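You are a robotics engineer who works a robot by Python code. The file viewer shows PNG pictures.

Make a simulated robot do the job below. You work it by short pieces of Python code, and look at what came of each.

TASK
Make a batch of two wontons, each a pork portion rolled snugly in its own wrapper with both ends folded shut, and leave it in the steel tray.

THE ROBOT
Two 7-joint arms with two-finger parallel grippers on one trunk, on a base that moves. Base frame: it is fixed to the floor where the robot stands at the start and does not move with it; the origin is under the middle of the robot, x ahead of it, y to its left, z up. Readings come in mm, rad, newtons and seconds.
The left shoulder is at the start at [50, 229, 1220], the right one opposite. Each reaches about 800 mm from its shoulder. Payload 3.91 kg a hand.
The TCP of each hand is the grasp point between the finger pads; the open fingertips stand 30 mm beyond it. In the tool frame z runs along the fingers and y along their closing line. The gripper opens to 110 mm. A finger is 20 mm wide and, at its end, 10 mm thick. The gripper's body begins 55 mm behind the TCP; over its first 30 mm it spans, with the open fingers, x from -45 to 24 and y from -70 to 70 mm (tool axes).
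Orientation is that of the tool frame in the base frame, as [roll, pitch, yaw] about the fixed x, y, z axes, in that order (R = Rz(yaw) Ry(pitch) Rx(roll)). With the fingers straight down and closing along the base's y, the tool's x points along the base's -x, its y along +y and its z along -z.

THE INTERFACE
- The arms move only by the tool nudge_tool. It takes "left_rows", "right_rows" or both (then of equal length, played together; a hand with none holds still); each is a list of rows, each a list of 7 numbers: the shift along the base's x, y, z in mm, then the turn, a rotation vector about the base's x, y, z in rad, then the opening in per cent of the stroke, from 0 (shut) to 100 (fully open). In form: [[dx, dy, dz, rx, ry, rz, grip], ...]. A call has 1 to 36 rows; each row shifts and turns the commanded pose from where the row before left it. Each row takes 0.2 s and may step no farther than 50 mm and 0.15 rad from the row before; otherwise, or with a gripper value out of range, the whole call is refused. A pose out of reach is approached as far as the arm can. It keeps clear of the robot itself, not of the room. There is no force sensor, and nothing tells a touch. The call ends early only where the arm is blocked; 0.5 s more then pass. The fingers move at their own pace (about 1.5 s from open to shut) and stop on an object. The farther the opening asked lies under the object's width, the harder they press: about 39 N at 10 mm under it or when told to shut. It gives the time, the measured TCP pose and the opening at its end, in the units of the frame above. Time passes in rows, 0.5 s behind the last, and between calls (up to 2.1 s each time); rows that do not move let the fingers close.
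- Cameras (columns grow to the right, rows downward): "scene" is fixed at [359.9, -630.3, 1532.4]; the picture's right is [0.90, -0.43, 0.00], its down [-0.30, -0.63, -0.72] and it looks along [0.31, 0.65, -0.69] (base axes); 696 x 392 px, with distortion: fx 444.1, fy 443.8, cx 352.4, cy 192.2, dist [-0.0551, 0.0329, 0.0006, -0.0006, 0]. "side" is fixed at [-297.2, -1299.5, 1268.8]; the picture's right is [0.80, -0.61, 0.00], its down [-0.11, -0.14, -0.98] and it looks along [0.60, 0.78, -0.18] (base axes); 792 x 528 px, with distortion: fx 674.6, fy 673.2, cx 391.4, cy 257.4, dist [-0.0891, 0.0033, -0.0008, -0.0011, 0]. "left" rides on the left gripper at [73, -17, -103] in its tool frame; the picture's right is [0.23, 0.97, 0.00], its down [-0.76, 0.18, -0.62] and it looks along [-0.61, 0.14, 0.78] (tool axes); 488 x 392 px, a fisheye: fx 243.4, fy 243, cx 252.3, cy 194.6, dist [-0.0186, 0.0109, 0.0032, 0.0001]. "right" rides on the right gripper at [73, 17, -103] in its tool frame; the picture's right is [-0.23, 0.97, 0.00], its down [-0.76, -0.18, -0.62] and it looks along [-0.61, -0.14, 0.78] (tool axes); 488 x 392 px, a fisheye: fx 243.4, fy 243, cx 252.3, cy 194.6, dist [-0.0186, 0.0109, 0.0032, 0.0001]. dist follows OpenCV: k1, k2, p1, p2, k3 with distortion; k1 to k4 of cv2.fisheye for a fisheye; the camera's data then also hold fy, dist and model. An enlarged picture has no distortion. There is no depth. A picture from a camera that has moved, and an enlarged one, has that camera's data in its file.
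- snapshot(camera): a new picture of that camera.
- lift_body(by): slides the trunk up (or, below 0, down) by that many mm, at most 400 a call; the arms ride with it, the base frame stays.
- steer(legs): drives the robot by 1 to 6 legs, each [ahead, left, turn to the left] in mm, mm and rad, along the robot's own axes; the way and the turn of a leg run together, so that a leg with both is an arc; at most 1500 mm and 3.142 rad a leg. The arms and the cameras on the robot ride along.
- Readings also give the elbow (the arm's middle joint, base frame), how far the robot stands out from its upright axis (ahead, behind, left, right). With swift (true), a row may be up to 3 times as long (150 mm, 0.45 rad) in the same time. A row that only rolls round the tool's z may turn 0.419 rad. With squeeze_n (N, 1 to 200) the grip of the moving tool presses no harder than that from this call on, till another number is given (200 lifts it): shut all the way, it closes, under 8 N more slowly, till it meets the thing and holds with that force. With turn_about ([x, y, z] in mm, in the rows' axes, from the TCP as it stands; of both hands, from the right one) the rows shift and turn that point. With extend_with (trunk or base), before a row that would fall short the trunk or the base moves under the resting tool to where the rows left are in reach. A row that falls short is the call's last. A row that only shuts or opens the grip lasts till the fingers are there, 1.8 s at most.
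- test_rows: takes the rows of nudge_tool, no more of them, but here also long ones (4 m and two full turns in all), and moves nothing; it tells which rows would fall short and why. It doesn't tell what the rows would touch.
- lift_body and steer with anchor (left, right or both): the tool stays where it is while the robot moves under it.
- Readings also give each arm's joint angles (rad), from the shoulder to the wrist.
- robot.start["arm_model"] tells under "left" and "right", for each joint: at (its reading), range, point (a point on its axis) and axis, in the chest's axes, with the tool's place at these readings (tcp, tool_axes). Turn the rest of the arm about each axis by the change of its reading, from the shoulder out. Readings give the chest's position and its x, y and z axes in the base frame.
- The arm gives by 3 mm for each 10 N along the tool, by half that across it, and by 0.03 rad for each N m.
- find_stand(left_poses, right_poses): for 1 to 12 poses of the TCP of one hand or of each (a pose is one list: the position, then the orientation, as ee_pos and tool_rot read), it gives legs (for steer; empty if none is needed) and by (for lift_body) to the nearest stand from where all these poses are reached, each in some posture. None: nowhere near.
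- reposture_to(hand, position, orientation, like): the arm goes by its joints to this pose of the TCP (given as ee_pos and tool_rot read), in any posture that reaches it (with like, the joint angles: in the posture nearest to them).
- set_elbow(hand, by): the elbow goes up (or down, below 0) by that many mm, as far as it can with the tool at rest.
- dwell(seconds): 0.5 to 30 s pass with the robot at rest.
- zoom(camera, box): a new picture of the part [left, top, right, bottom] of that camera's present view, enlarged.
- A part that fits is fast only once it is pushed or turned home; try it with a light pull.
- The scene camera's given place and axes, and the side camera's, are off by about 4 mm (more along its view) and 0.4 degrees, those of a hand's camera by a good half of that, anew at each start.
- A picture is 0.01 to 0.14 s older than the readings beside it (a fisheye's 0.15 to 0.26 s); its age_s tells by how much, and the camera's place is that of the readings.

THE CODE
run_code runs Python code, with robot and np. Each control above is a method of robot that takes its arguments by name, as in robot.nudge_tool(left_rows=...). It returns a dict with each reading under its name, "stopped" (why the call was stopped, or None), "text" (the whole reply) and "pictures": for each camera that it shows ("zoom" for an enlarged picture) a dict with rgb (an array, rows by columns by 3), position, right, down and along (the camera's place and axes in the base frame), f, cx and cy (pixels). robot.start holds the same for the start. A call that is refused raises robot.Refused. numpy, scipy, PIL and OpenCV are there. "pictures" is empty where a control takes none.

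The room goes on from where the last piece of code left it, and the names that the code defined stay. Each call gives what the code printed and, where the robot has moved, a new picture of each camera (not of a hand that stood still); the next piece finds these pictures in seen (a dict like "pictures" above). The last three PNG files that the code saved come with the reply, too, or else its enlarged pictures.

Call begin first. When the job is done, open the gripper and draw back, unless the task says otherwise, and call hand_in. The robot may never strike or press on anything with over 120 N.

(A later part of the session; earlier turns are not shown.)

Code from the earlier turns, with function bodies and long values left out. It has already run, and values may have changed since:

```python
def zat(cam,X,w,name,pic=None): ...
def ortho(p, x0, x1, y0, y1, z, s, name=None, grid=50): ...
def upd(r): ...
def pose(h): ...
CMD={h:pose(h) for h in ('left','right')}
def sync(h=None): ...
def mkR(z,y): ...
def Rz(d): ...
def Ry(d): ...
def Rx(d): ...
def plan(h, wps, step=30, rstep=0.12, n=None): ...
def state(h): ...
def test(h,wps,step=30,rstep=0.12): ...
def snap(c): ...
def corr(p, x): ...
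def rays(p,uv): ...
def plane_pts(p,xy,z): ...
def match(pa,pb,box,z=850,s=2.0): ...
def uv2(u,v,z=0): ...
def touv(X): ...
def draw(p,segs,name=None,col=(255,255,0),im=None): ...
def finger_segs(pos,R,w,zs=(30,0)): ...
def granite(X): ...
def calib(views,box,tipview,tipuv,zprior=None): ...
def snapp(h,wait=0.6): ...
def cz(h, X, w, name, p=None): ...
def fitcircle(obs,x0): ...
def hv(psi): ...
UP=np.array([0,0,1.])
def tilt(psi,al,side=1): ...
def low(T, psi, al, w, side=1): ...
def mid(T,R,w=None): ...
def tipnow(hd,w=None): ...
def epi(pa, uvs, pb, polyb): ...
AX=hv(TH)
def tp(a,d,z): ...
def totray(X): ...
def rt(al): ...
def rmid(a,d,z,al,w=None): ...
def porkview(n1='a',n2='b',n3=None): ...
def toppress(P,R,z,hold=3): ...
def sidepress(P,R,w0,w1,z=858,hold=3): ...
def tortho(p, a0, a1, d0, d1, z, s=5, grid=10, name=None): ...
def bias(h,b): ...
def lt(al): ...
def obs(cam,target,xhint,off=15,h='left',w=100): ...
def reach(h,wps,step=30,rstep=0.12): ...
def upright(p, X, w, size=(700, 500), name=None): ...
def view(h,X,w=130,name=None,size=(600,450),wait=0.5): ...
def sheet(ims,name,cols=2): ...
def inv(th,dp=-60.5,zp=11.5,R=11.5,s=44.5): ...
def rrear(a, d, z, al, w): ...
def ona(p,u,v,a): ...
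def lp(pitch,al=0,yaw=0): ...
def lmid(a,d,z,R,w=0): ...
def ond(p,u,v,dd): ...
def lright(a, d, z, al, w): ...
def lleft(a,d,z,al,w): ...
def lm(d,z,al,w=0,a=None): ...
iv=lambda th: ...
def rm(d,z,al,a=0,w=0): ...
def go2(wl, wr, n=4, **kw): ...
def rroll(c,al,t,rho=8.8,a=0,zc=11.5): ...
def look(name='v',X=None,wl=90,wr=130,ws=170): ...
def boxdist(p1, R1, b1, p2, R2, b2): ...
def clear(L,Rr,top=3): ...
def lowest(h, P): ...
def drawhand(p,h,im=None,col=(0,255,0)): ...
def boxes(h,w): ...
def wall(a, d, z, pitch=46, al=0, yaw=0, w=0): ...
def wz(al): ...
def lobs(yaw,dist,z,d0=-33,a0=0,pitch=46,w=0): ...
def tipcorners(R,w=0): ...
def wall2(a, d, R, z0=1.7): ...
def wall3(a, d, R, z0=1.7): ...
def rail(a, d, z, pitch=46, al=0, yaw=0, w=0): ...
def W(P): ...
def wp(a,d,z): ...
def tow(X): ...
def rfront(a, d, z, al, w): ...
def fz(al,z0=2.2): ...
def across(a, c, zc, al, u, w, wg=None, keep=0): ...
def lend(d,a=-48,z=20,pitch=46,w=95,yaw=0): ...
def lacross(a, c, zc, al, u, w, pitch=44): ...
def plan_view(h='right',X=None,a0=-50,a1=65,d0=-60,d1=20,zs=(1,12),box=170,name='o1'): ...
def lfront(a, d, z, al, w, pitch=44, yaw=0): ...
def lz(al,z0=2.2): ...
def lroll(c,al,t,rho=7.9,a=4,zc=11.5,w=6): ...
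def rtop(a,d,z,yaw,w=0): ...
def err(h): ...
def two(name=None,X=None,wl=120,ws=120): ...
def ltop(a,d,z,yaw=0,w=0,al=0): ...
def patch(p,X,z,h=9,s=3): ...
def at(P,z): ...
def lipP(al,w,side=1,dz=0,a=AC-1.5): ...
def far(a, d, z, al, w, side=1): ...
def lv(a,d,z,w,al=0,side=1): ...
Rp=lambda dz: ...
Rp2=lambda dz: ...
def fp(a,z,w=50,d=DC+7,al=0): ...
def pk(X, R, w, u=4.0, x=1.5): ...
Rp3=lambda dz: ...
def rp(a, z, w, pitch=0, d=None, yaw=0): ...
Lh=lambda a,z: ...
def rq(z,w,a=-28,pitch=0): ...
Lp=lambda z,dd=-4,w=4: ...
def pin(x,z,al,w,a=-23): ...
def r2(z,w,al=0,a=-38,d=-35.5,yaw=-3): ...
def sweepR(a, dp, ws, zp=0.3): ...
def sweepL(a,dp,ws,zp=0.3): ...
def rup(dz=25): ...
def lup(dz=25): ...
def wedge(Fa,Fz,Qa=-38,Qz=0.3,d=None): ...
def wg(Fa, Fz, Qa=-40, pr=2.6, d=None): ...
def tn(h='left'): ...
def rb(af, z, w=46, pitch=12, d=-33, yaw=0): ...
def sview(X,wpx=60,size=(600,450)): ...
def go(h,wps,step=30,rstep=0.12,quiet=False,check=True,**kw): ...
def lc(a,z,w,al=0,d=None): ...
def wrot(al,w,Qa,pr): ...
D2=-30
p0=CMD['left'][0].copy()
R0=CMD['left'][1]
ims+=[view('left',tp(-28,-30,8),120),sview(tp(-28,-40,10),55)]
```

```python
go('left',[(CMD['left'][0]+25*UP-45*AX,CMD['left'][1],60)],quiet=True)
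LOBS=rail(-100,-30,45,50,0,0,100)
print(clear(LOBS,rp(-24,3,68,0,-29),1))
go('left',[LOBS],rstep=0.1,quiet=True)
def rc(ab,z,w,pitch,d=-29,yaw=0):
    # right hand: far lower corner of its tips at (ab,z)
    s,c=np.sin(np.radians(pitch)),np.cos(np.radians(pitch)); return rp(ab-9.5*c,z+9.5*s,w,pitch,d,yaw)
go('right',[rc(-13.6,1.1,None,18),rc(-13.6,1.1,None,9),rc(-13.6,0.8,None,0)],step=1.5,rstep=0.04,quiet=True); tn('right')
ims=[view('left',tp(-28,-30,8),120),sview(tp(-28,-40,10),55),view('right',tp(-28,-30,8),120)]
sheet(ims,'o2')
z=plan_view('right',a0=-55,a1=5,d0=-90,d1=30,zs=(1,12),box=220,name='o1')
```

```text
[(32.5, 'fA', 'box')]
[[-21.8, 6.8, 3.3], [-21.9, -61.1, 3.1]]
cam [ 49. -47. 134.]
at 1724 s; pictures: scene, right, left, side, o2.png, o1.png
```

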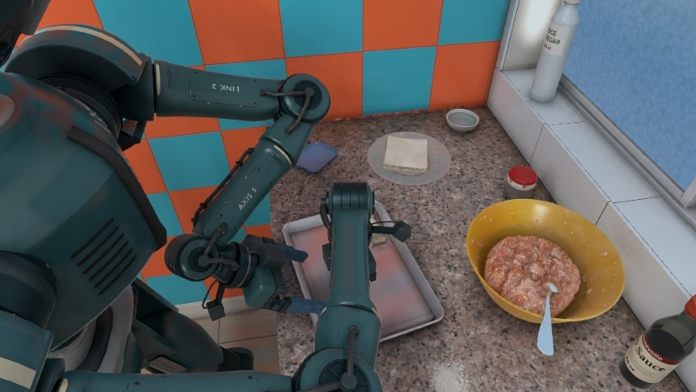

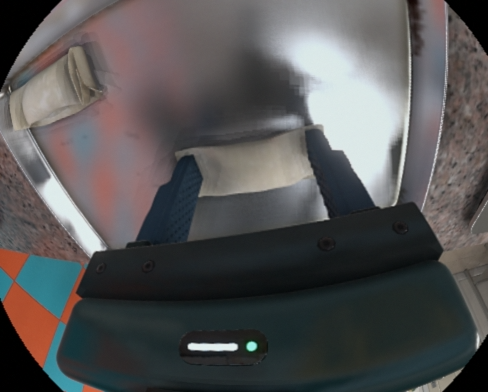

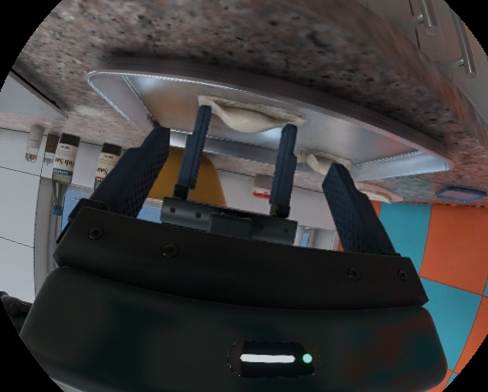

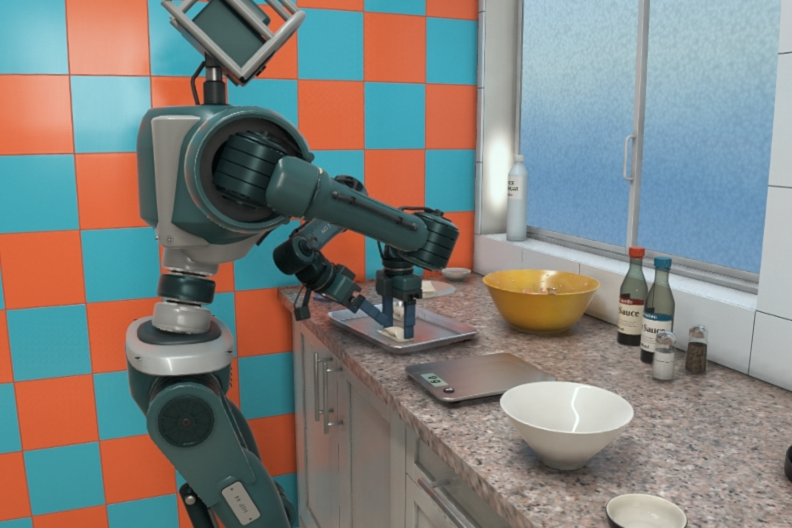

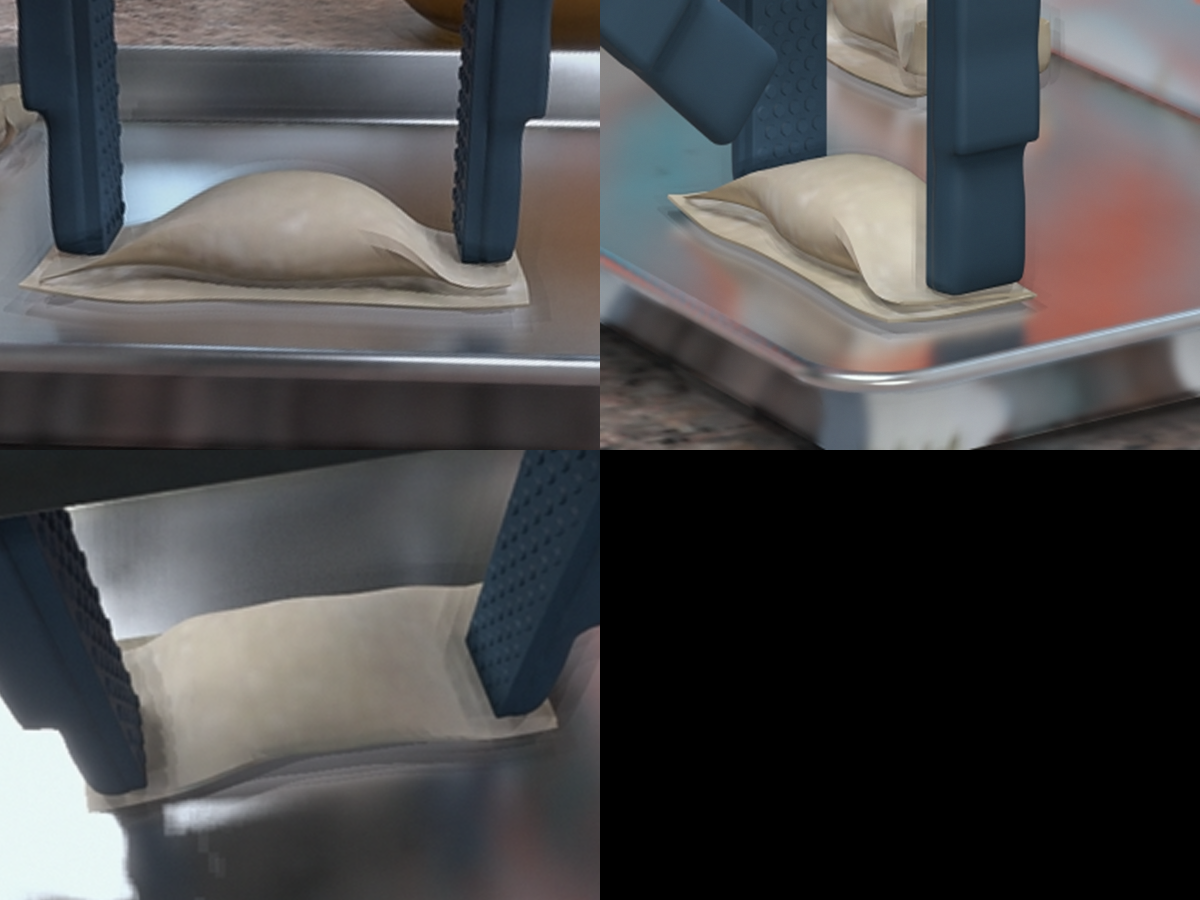

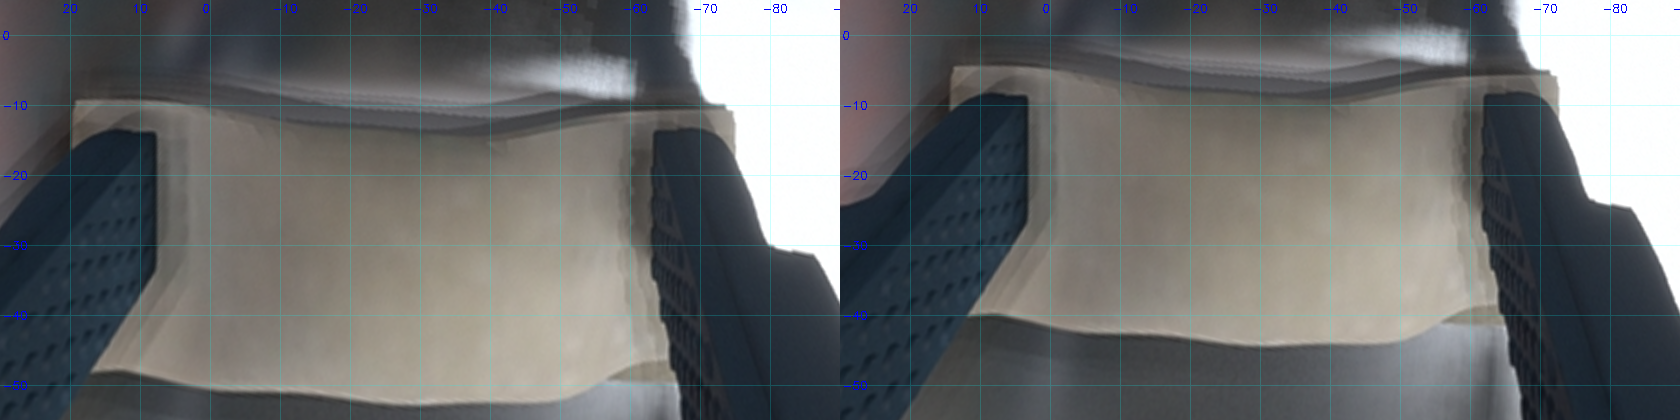

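```python
D2=-28.5
for a in [-39,-18]:
    go('right',[rp(CMDA if False else totray(CMD['right'][0])[0],11,68,0,D2)],step=3,quiet=True)
    go('right',[rp(a,11,68,0,D2)],step=5,quiet=True)
    go('right',[rp(a,0.2,68,0,D2)],step=2,quiet=True); tn('right')
rup(34)
ims=[view('left',tp(-28,-30,8),120),sview(tp(-28,-40,10),55),view('right',tp(-28,-30,8),120)]
sheet(ims,'o2')
z=plan_view('right',a0=-60,a1=5,d0=-90,d1=30,zs=(1,12),box=220,name='o1')
```

```text
[[-39.4, 7.8, 2.4], [-39.4, -60.6, 2.0]]
[[-17.2, 7.2, 2.8], [-17.2, -61.0, 2.4]]
cam [ 53. -47. 165.]
at 1736 s; pictures: scene, right, side, o2.png, o1.png
```

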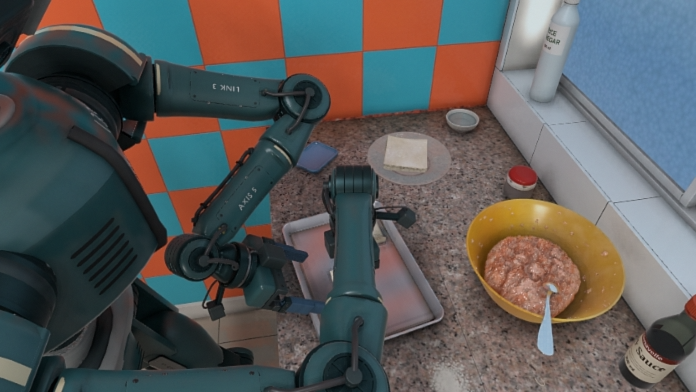

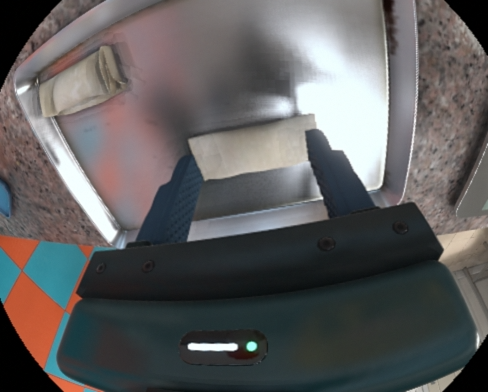

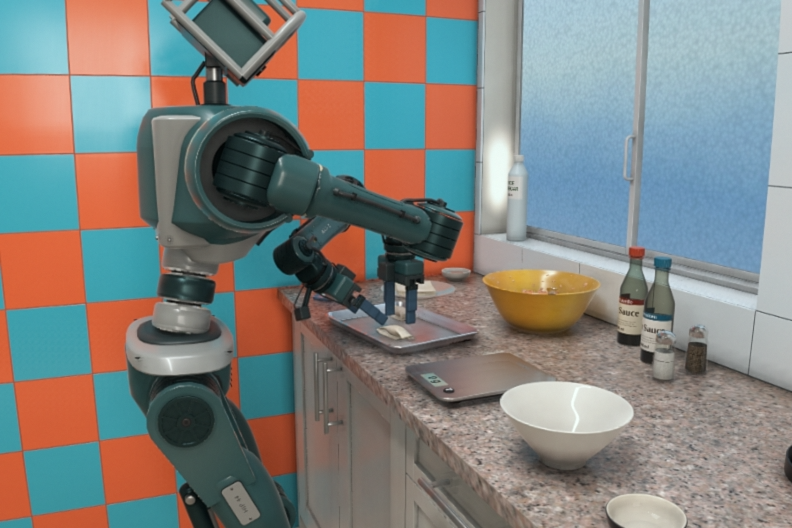

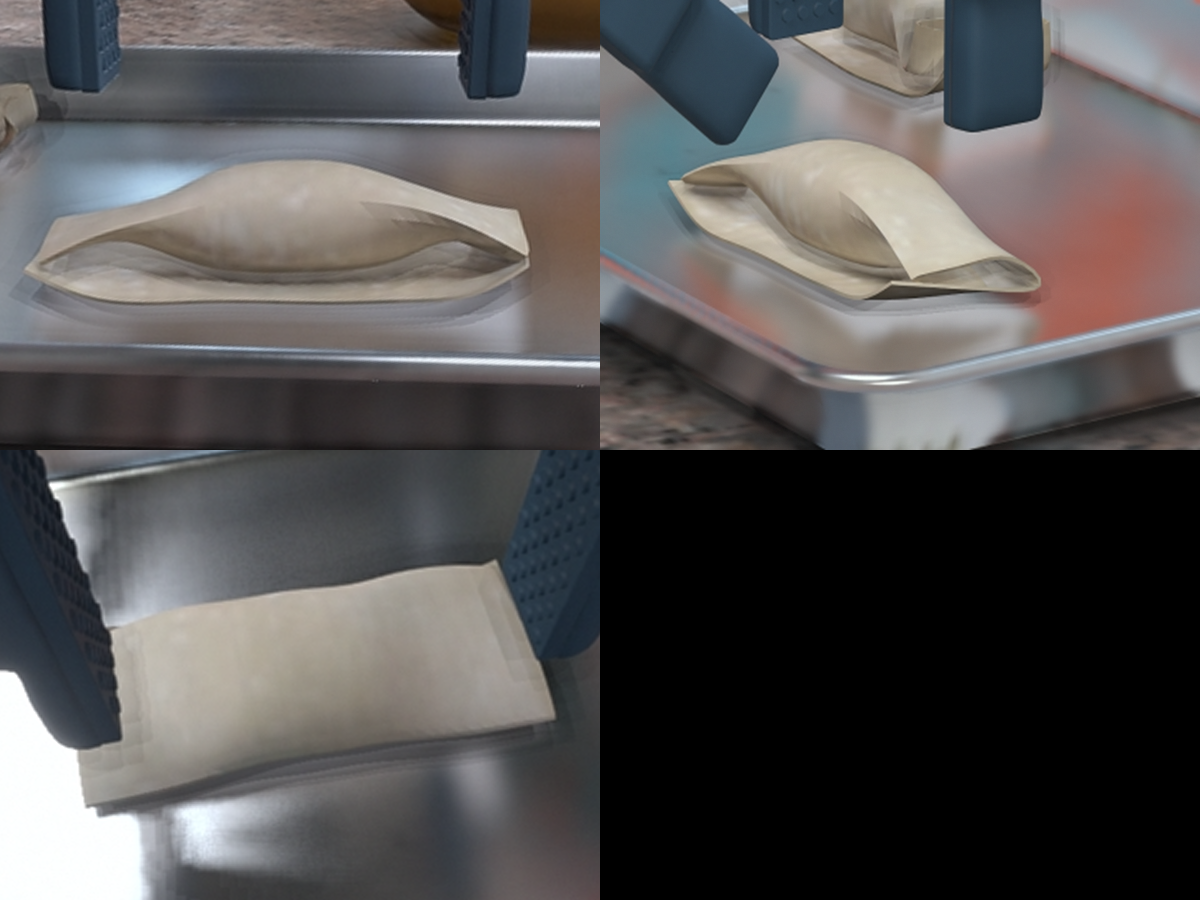

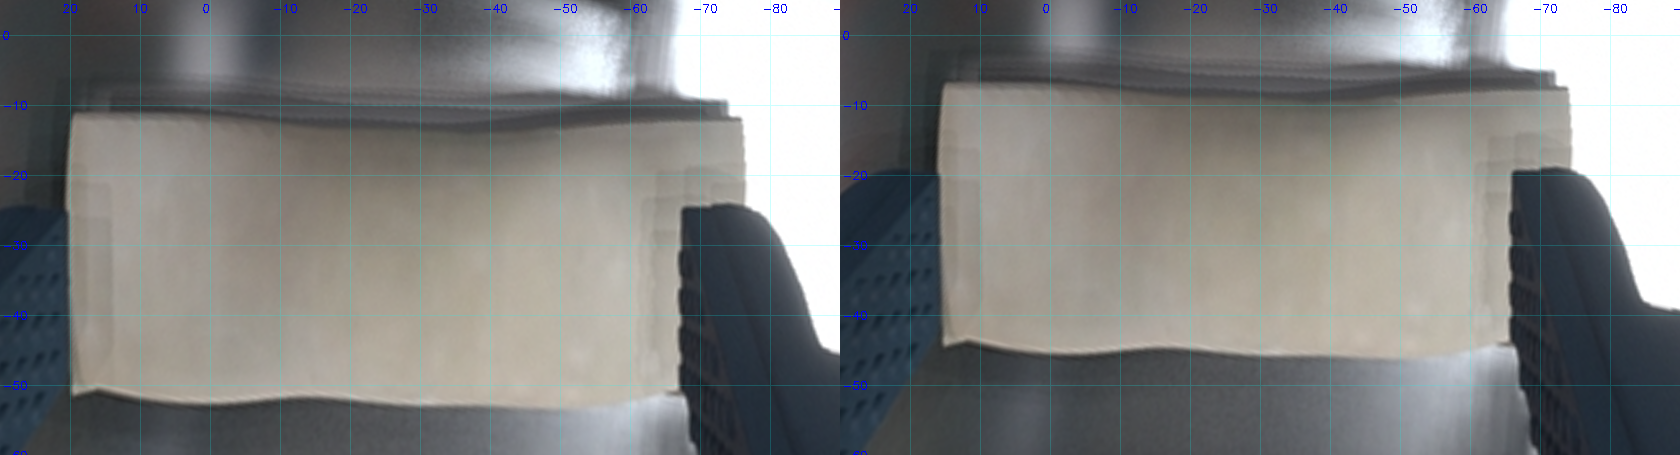

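```python
A2=-28.5; D2=-28.7
for pit in [52,55,57]:
    L=rail(A2-4,D2,18,pit,0,0,8)
    print(pit,[clear(L,rp(A2,z,w,0,D2),2) for z,w in [(0,102),(18,50),(3,44)]])
    print(lowest('left',L))
```

```text
52 [[(-8.4, 'box', 'box'), (3.7, 'body', 'box')], [(-8.4, 'box', 'box'), (6.0, 'fA', 'fB')], [(-8.4, 'box', 'box'), (3.0, 'fA', 'fB')]]
[('tipA', [-32.5, -24.7, 18.0]), ('tipB', [-32.5, -42.7, 18.0]), ('fA', [-49.2, -24.7, 29.1]), ('fB', [-49.2, -47.7, 29.1]), ('body', [-109.0, -81.7, 58.1]), ('box', [-79.6, -46.7, 97.3]), ('back', [-156.5, -70.7, 73.7]), ('cam', [-184.2, -61.7, 31.8])]
55 [[(-3.4, 'box', 'box'), (7.8, 'body', 'box')], [(-3.4, 'box', 'box'), (6.0, 'fA', 'fB')], [(-3.4, 'box', 'box'), (3.0, 'fA', 'fB')]]
[('tipA', [-32.5, -24.7, 18.0]), ('tipB', [-32.5, -42.7, 18.0]), ('fA', [-49.7, -24.7, 28.2]), ('fB', [-49.7, -47.7, 28.2]), ('body', [-111.0, -81.7, 54.1]), ('box', [-83.7, -46.7, 94.8]), ('back', [-159.3, -70.7, 67.1]), ('cam', [-184.7, -61.7, 23.8])]
57 [[(-0.1, 'box', 'box'), (10.5, 'body', 'box')], [(-0.1, 'box', 'box'), (6.0, 'fA', 'fB')], [(-0.1, 'box', 'box'), (3.0, 'fA', 'fB')]]
[('tipA', [-32.5, -24.7, 18.0]), ('tipB', [-32.5, -42.7, 18.0]), ('fA', [-50.1, -24.7, 27.6]), ('fB', [-50.1, -47.7, 27.6]), ('body', [-112.2, -81.7, 51.3]), ('box', [-86.4, -46.7, 92.9]), ('back', [-160.9, -70.7, 62.6]), ('cam', [-184.8, -61.7, 18.5])]
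at 1736 s; pictures: none, as the robot has not moved
```

```python
PT=6
HOLD=rail(A2-4.3,D2-1,16.5,57,0,0,8)
print(clear(HOLD,rp(A2,1.2,104,PT,D2-1),2))
go('right',[rp(A2+6,36,104,PT,D2-1)],quiet=True)
go('left',[rail(-60,D2-1,40,55,0,0,8),rail(A2-6,D2-1,30,57,0,0,8)],step=10,quiet=True)
go('left',[HOLD],step=2,quiet=True); tn()
go('right',[rp(A2,14,104,PT,D2-1)],step=6,quiet=True)
go('right',[rp(A2,1.6,104,PT,D2-1)],step=3,quiet=True); tn('right')
ims=[view('left',tp(-28,-29,8),130),sview(tp(-28,-40,10),60),view('right',tp(-28,-29,8),130)]
sheet(ims,'o2')
```

```text
[(11.3, 'box', 'box'), (19.9, 'body', 'box')]
[[-23.1, -27.9, 25.5], [-23.0, -20.3, 25.5]]
[[-29.4, 24.4, 1.5], [-29.8, -80.2, 1.2]]
at 1744 s; pictures: scene, right, left, side, o2.png
```

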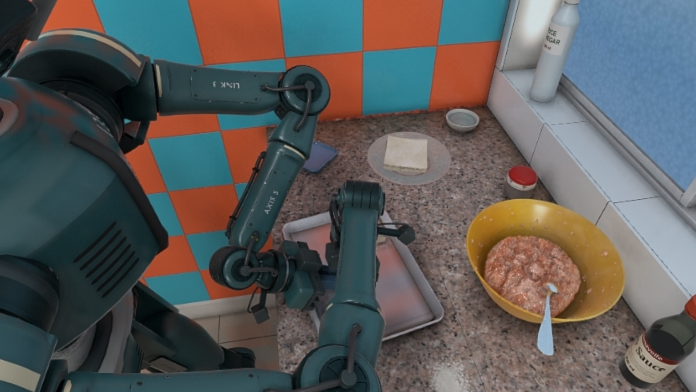

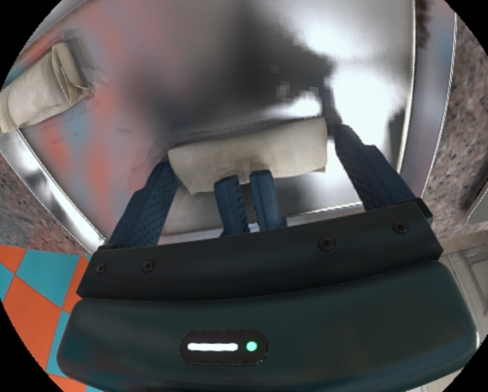

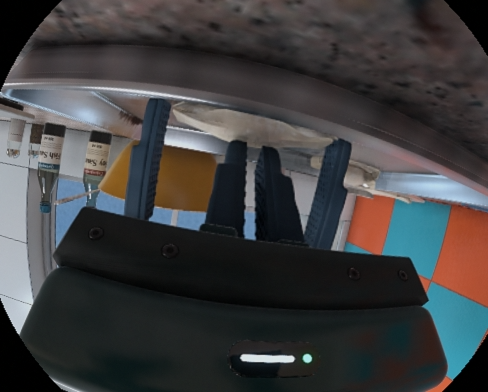

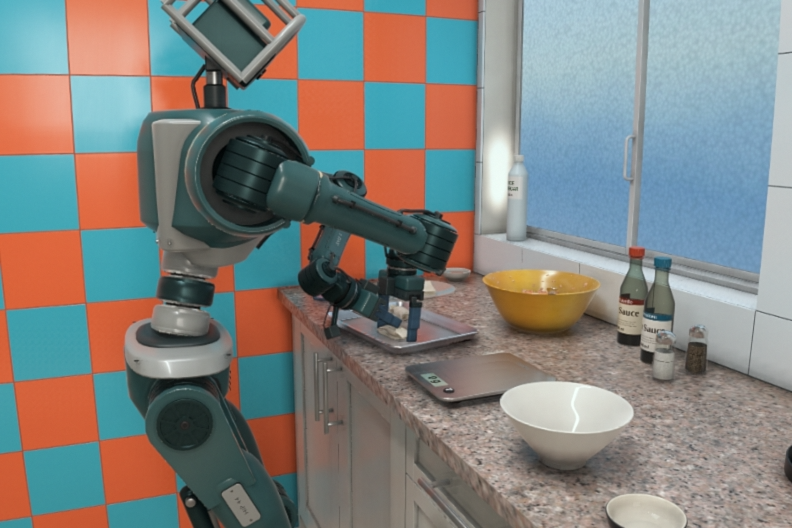

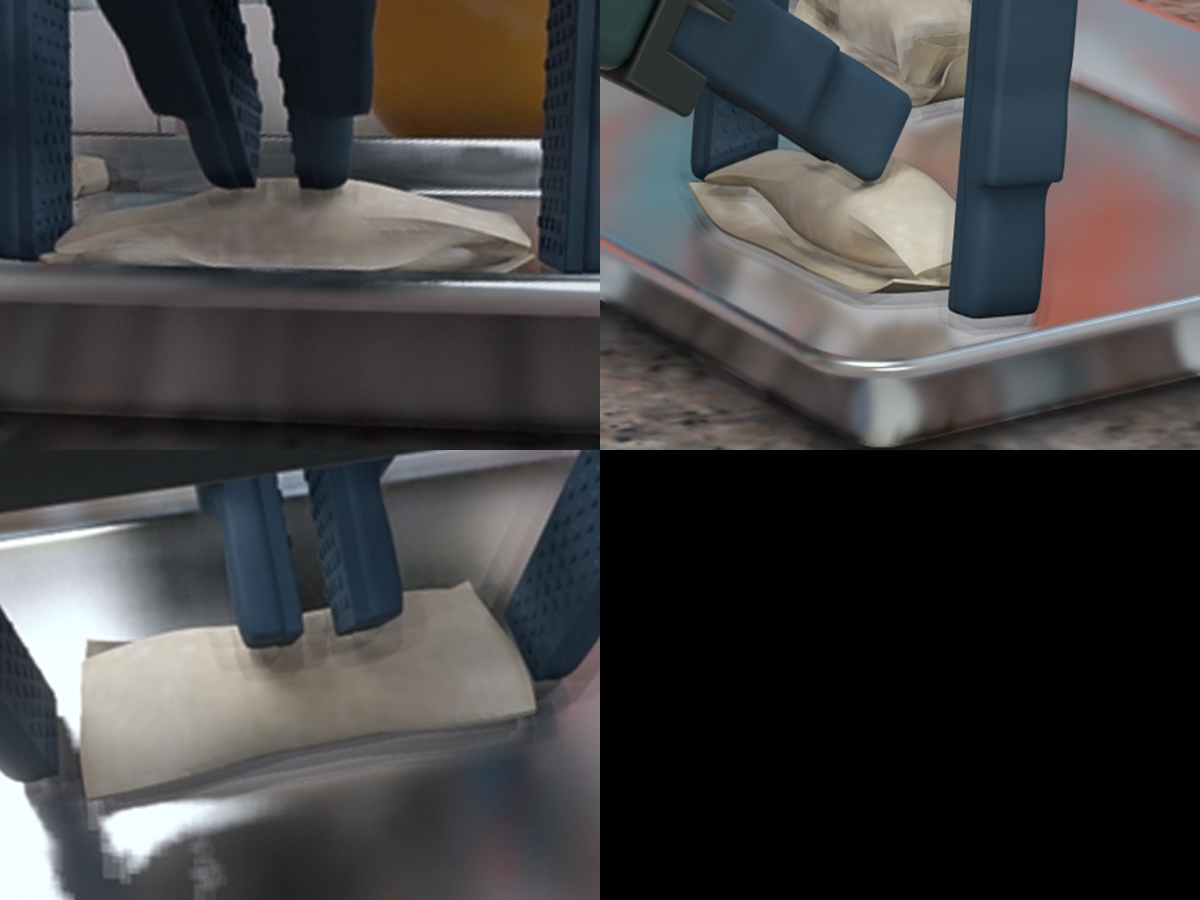

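```python
bias('left',[0.3,4.8,0])
go('left',[(HOLD[0]+[0,0,3],HOLD[1],None),HOLD],step=2,quiet=True); tn()
def tb(w,z,pt=None): return rp(A2+0.5,z,w,PT if pt is None else pt,D2-0.8)
go('right',[tb(97,1.4),tb(91,1.6),tb(87.5,6)],step=1.5,quiet=True); tn('right')
ims=[view('left',tp(-28,-29,10),120),sview(tp(-28,-40,10),60)]
go('right',[tb(82,11),tb(75,15)],step=1.5,quiet=True); tn('right')
ims+=[view('left',tp(-28,-29,10),120),sview(tp(-28,-40,10),60)]
sheet(ims,'o2')
```

```text
[[-23.7, -32.4, 26.5], [-23.7, -24.8, 26.4]]
[[-29.9, 15.5, 6.3], [-30.2, -71.9, 6.0]]
[[-29.5, 10.5, 16.7], [-29.8, -65.0, 16.4]]
at 1754 s; pictures: scene, right, left, side, o2.png
```

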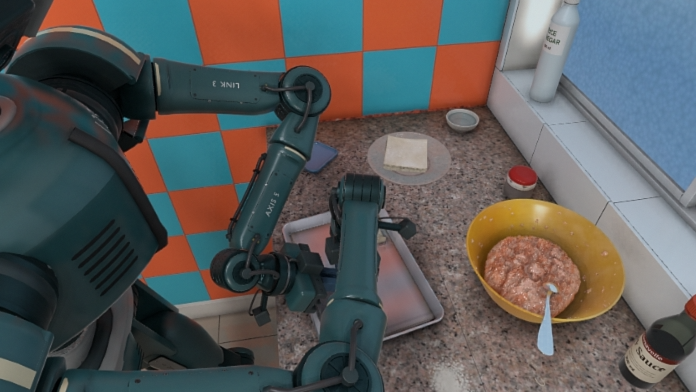

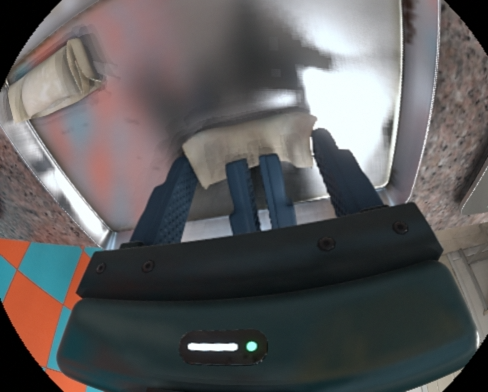

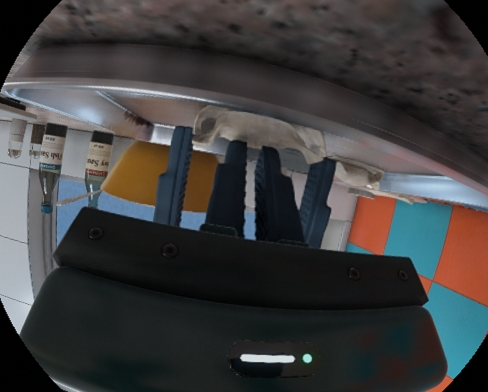

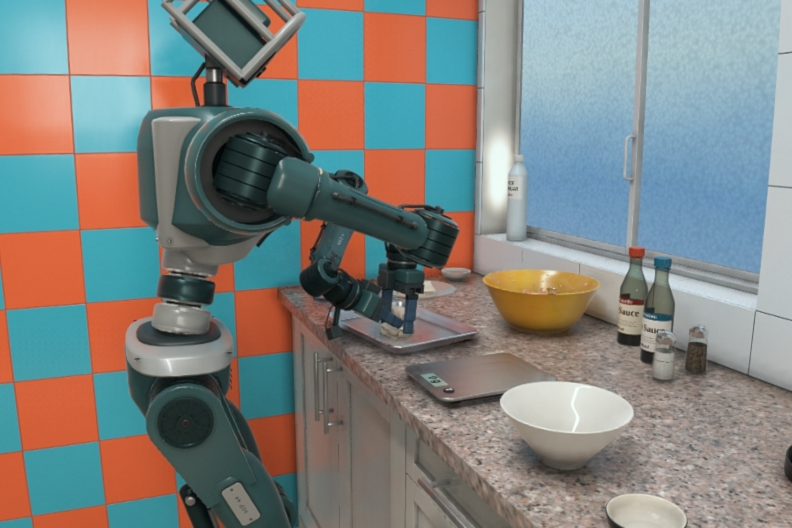

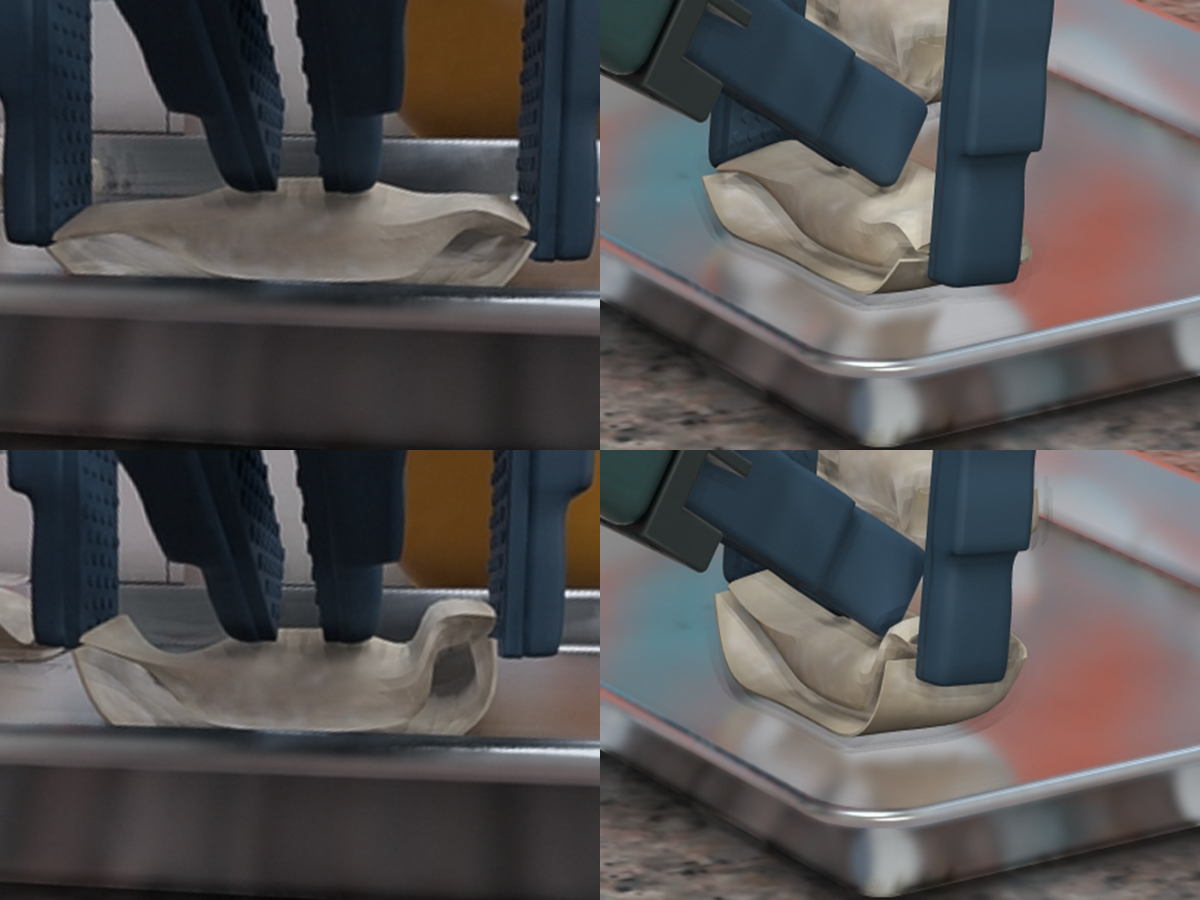

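```python
go('right',[tb(82,11),tb(88,6),tb(104,4)],step=2,quiet=True)
H2=lambda z,w: rail(A2-2.5,D2-1.2,z,57,0,0,w)
print(clear(H2(5,42),tb(70,14),3), lowest('left',H2(5,42))[-1])
go('left',[H2(22,8)],step=2,quiet=True)
go('left',[H2(22,43)],quiet=True); upd(robot.dwell(seconds=0.5))
go('left',[H2(10,43)],step=2,quiet=True); tn()
ims=[view('left',tp(-28,-29,10),120),sview(tp(-28,-40,10),60),view('right',tp(-28,-29,8),120)]
sheet(ims,'o2')
```

```text
[(1.1, 'fA', 'tipB'), (1.1, 'fB', 'tipA'), (1.5, 'fA', 'fB')] ('cam', [-183.3, -62.9, 5.5])
[[-22.8, -51.6, 19.4], [-22.6, -8.9, 19.2]]
at 1761 s; pictures: scene, right, left, side, o2.png
```

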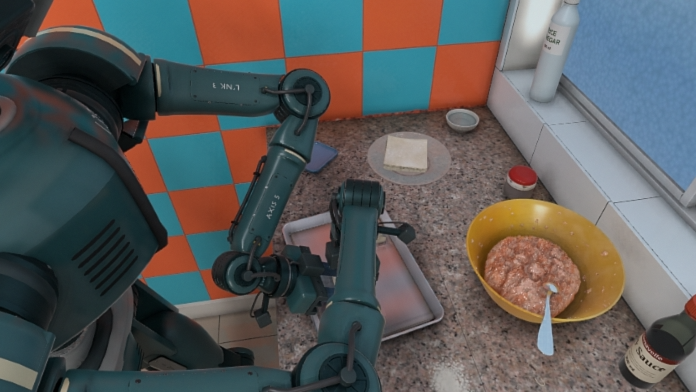

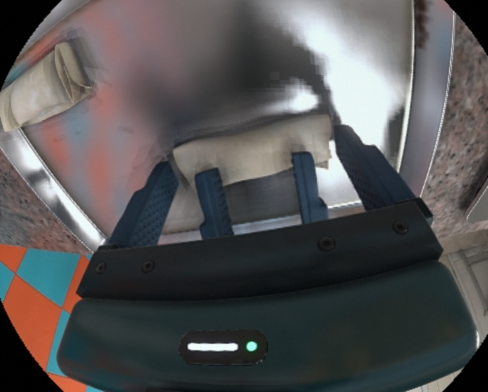

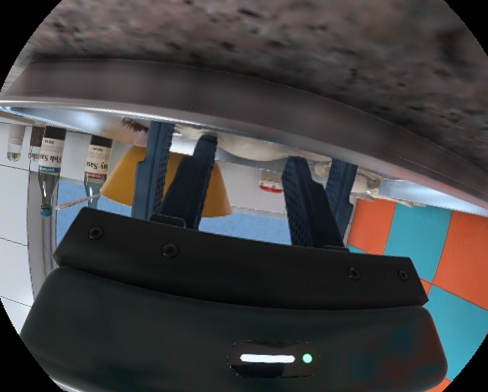

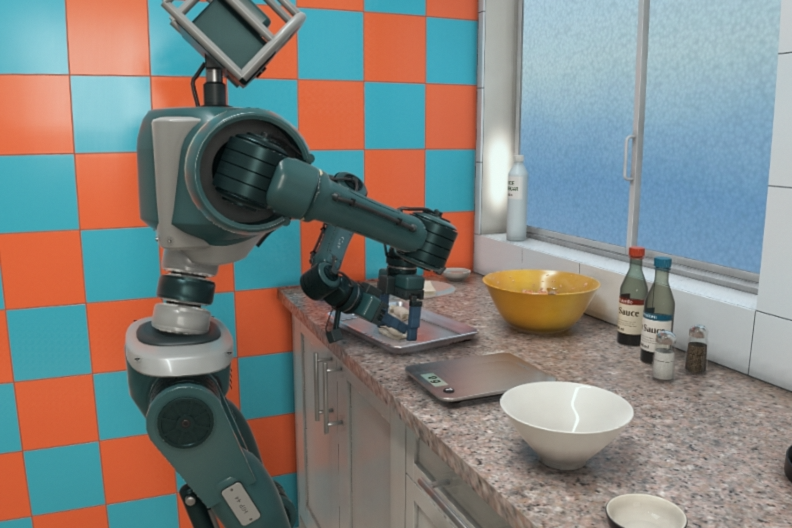

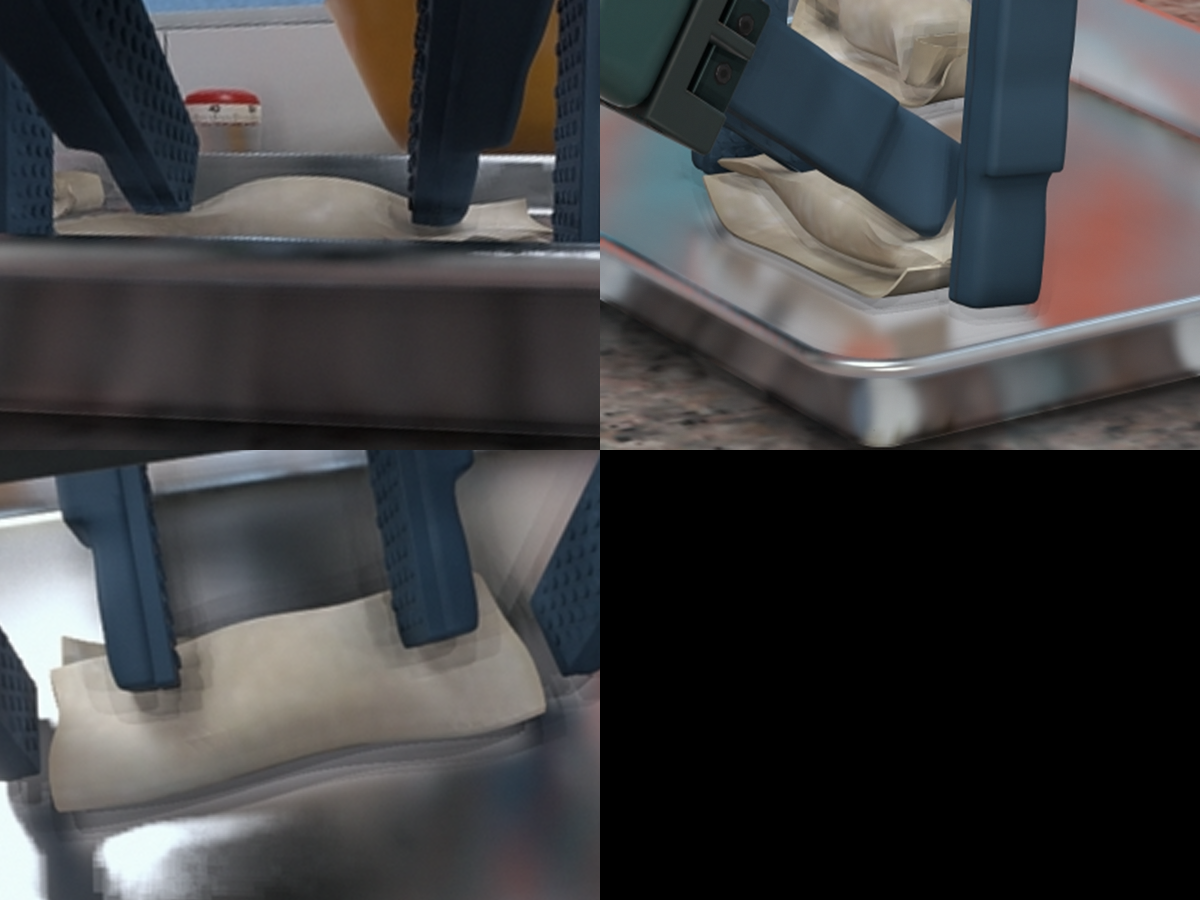

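```python
H2=lambda z,w,a=None: rail((A2-1.5) if a is None else a,D2-1.2,z,54,0,0,w)
print([clear(H2(4,43),tb(w,z),1) for w,z in [(100,2),(84,9),(74,14)]], lowest('left',H2(4,43))[-1])
go('left',[H2(8,None),H2(4.5,None)],step=1.5,rstep=0.02,quiet=True); tn()
ims=[view('left',tp(-28,-29,10),120),sview(tp(-28,-40,10),60)]
sheet(ims,'o2')
z=plan_view('right',a0=-60,a1=5,d0=-90,d1=30,zs=(1,8),box=220,name='o1')
```

```text
[[(2.9, 'box', 'box')], [(2.2, 'box', 'box')], [(0.1, 'fB', 'tipA')]] ('cam', [-182.0, -62.9, 12.5])
[[-20.5, -52.0, 12.9], [-20.3, -9.3, 12.6]]
cam [ 56. -47. 128.]
at 1763 s; pictures: scene, left, side, o2.png, o1.png
```

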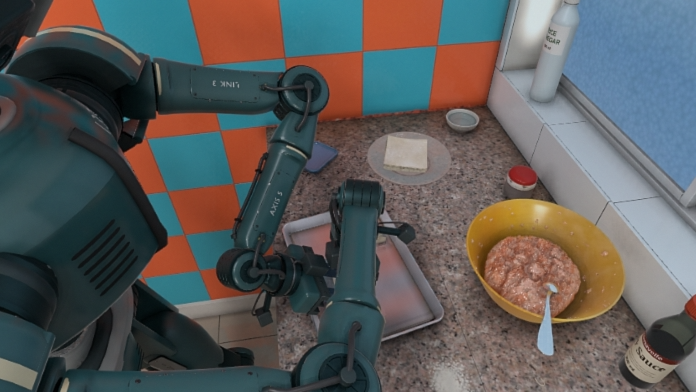

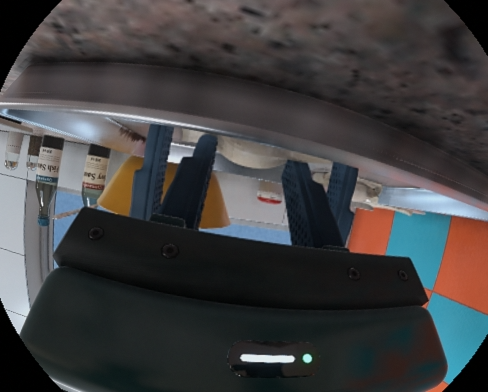

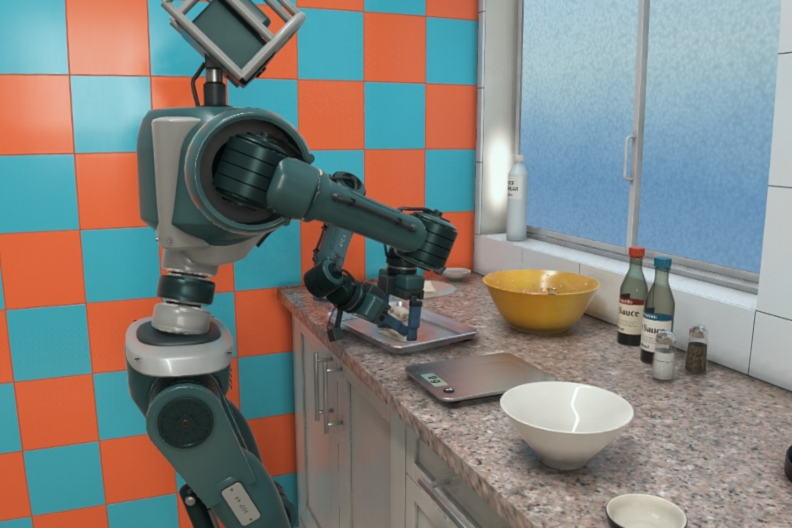

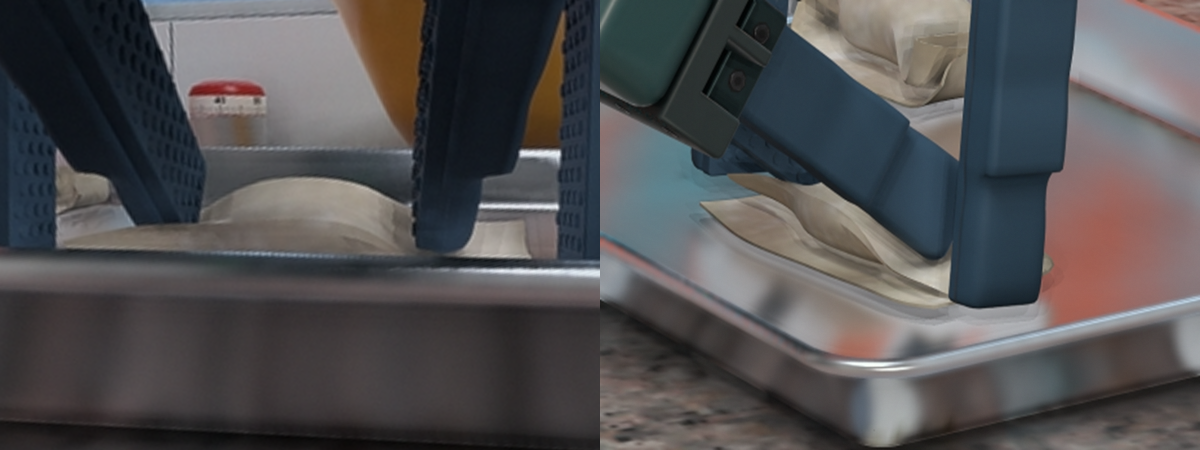

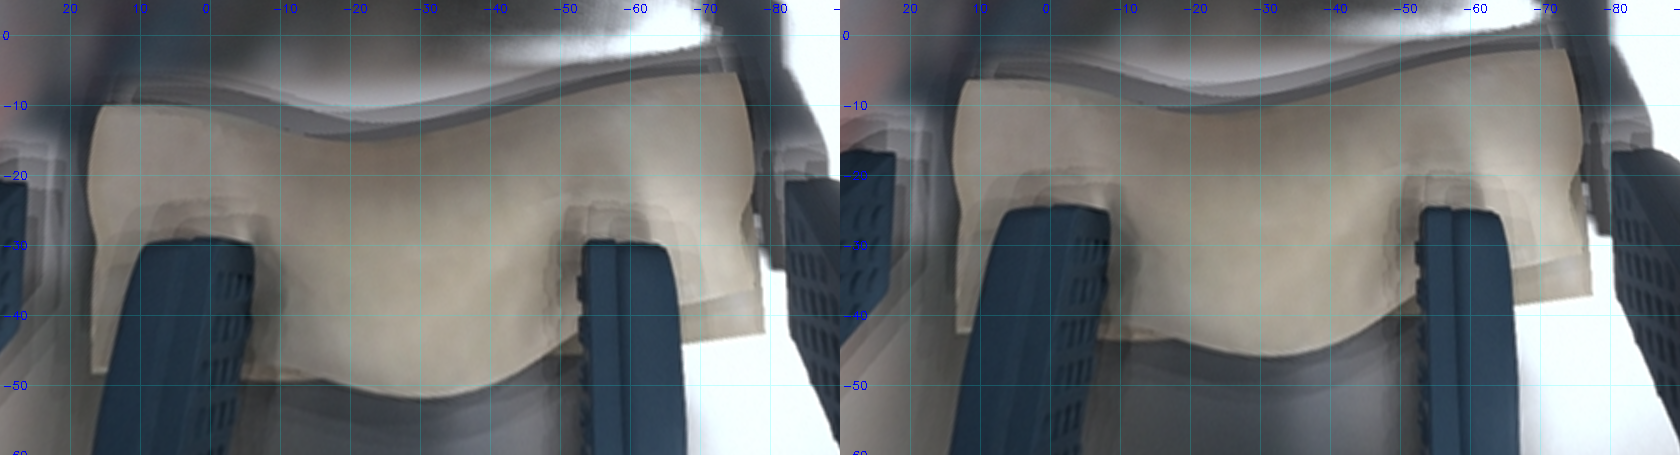

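```python
PT=7
def tb(w,z,pt=None,a=-25): return rp(a,z,w,PT if pt is None else pt,-32.5)
go('right',[tb(104,4)],step=2,quiet=True)
go('right',[tb(104,1.0)],step=1.5,quiet=True); tn('right')
go('right',[tb(97,1.0),tb(91,1.2),tb(87.5,5.5)],step=1.5,quiet=True); tn('right')
ims=[view('left',tp(-28,-31,10),120),sview(tp(-28,-40,10),60)]
go('right',[tb(83,9.5),tb(77,12.5)],step=1.5,quiet=True); tn('right')
ims+=[view('left',tp(-28,-31,10),120),sview(tp(-28,-40,10),60),view('right',tp(-28,-31,10),120)]
sheet(ims,'o2')
```

```text
[[-25.5, 21.4, 1.6], [-26.1, -83.3, 1.4]]
[[-25.6, 13.2, 5.2], [-25.9, -74.2, 5.0]]
[[-25.7, 5.5, 11.8], [-26.0, -68.8, 11.8]]
at 1774 s; pictures: scene, right, side, o2.png
```

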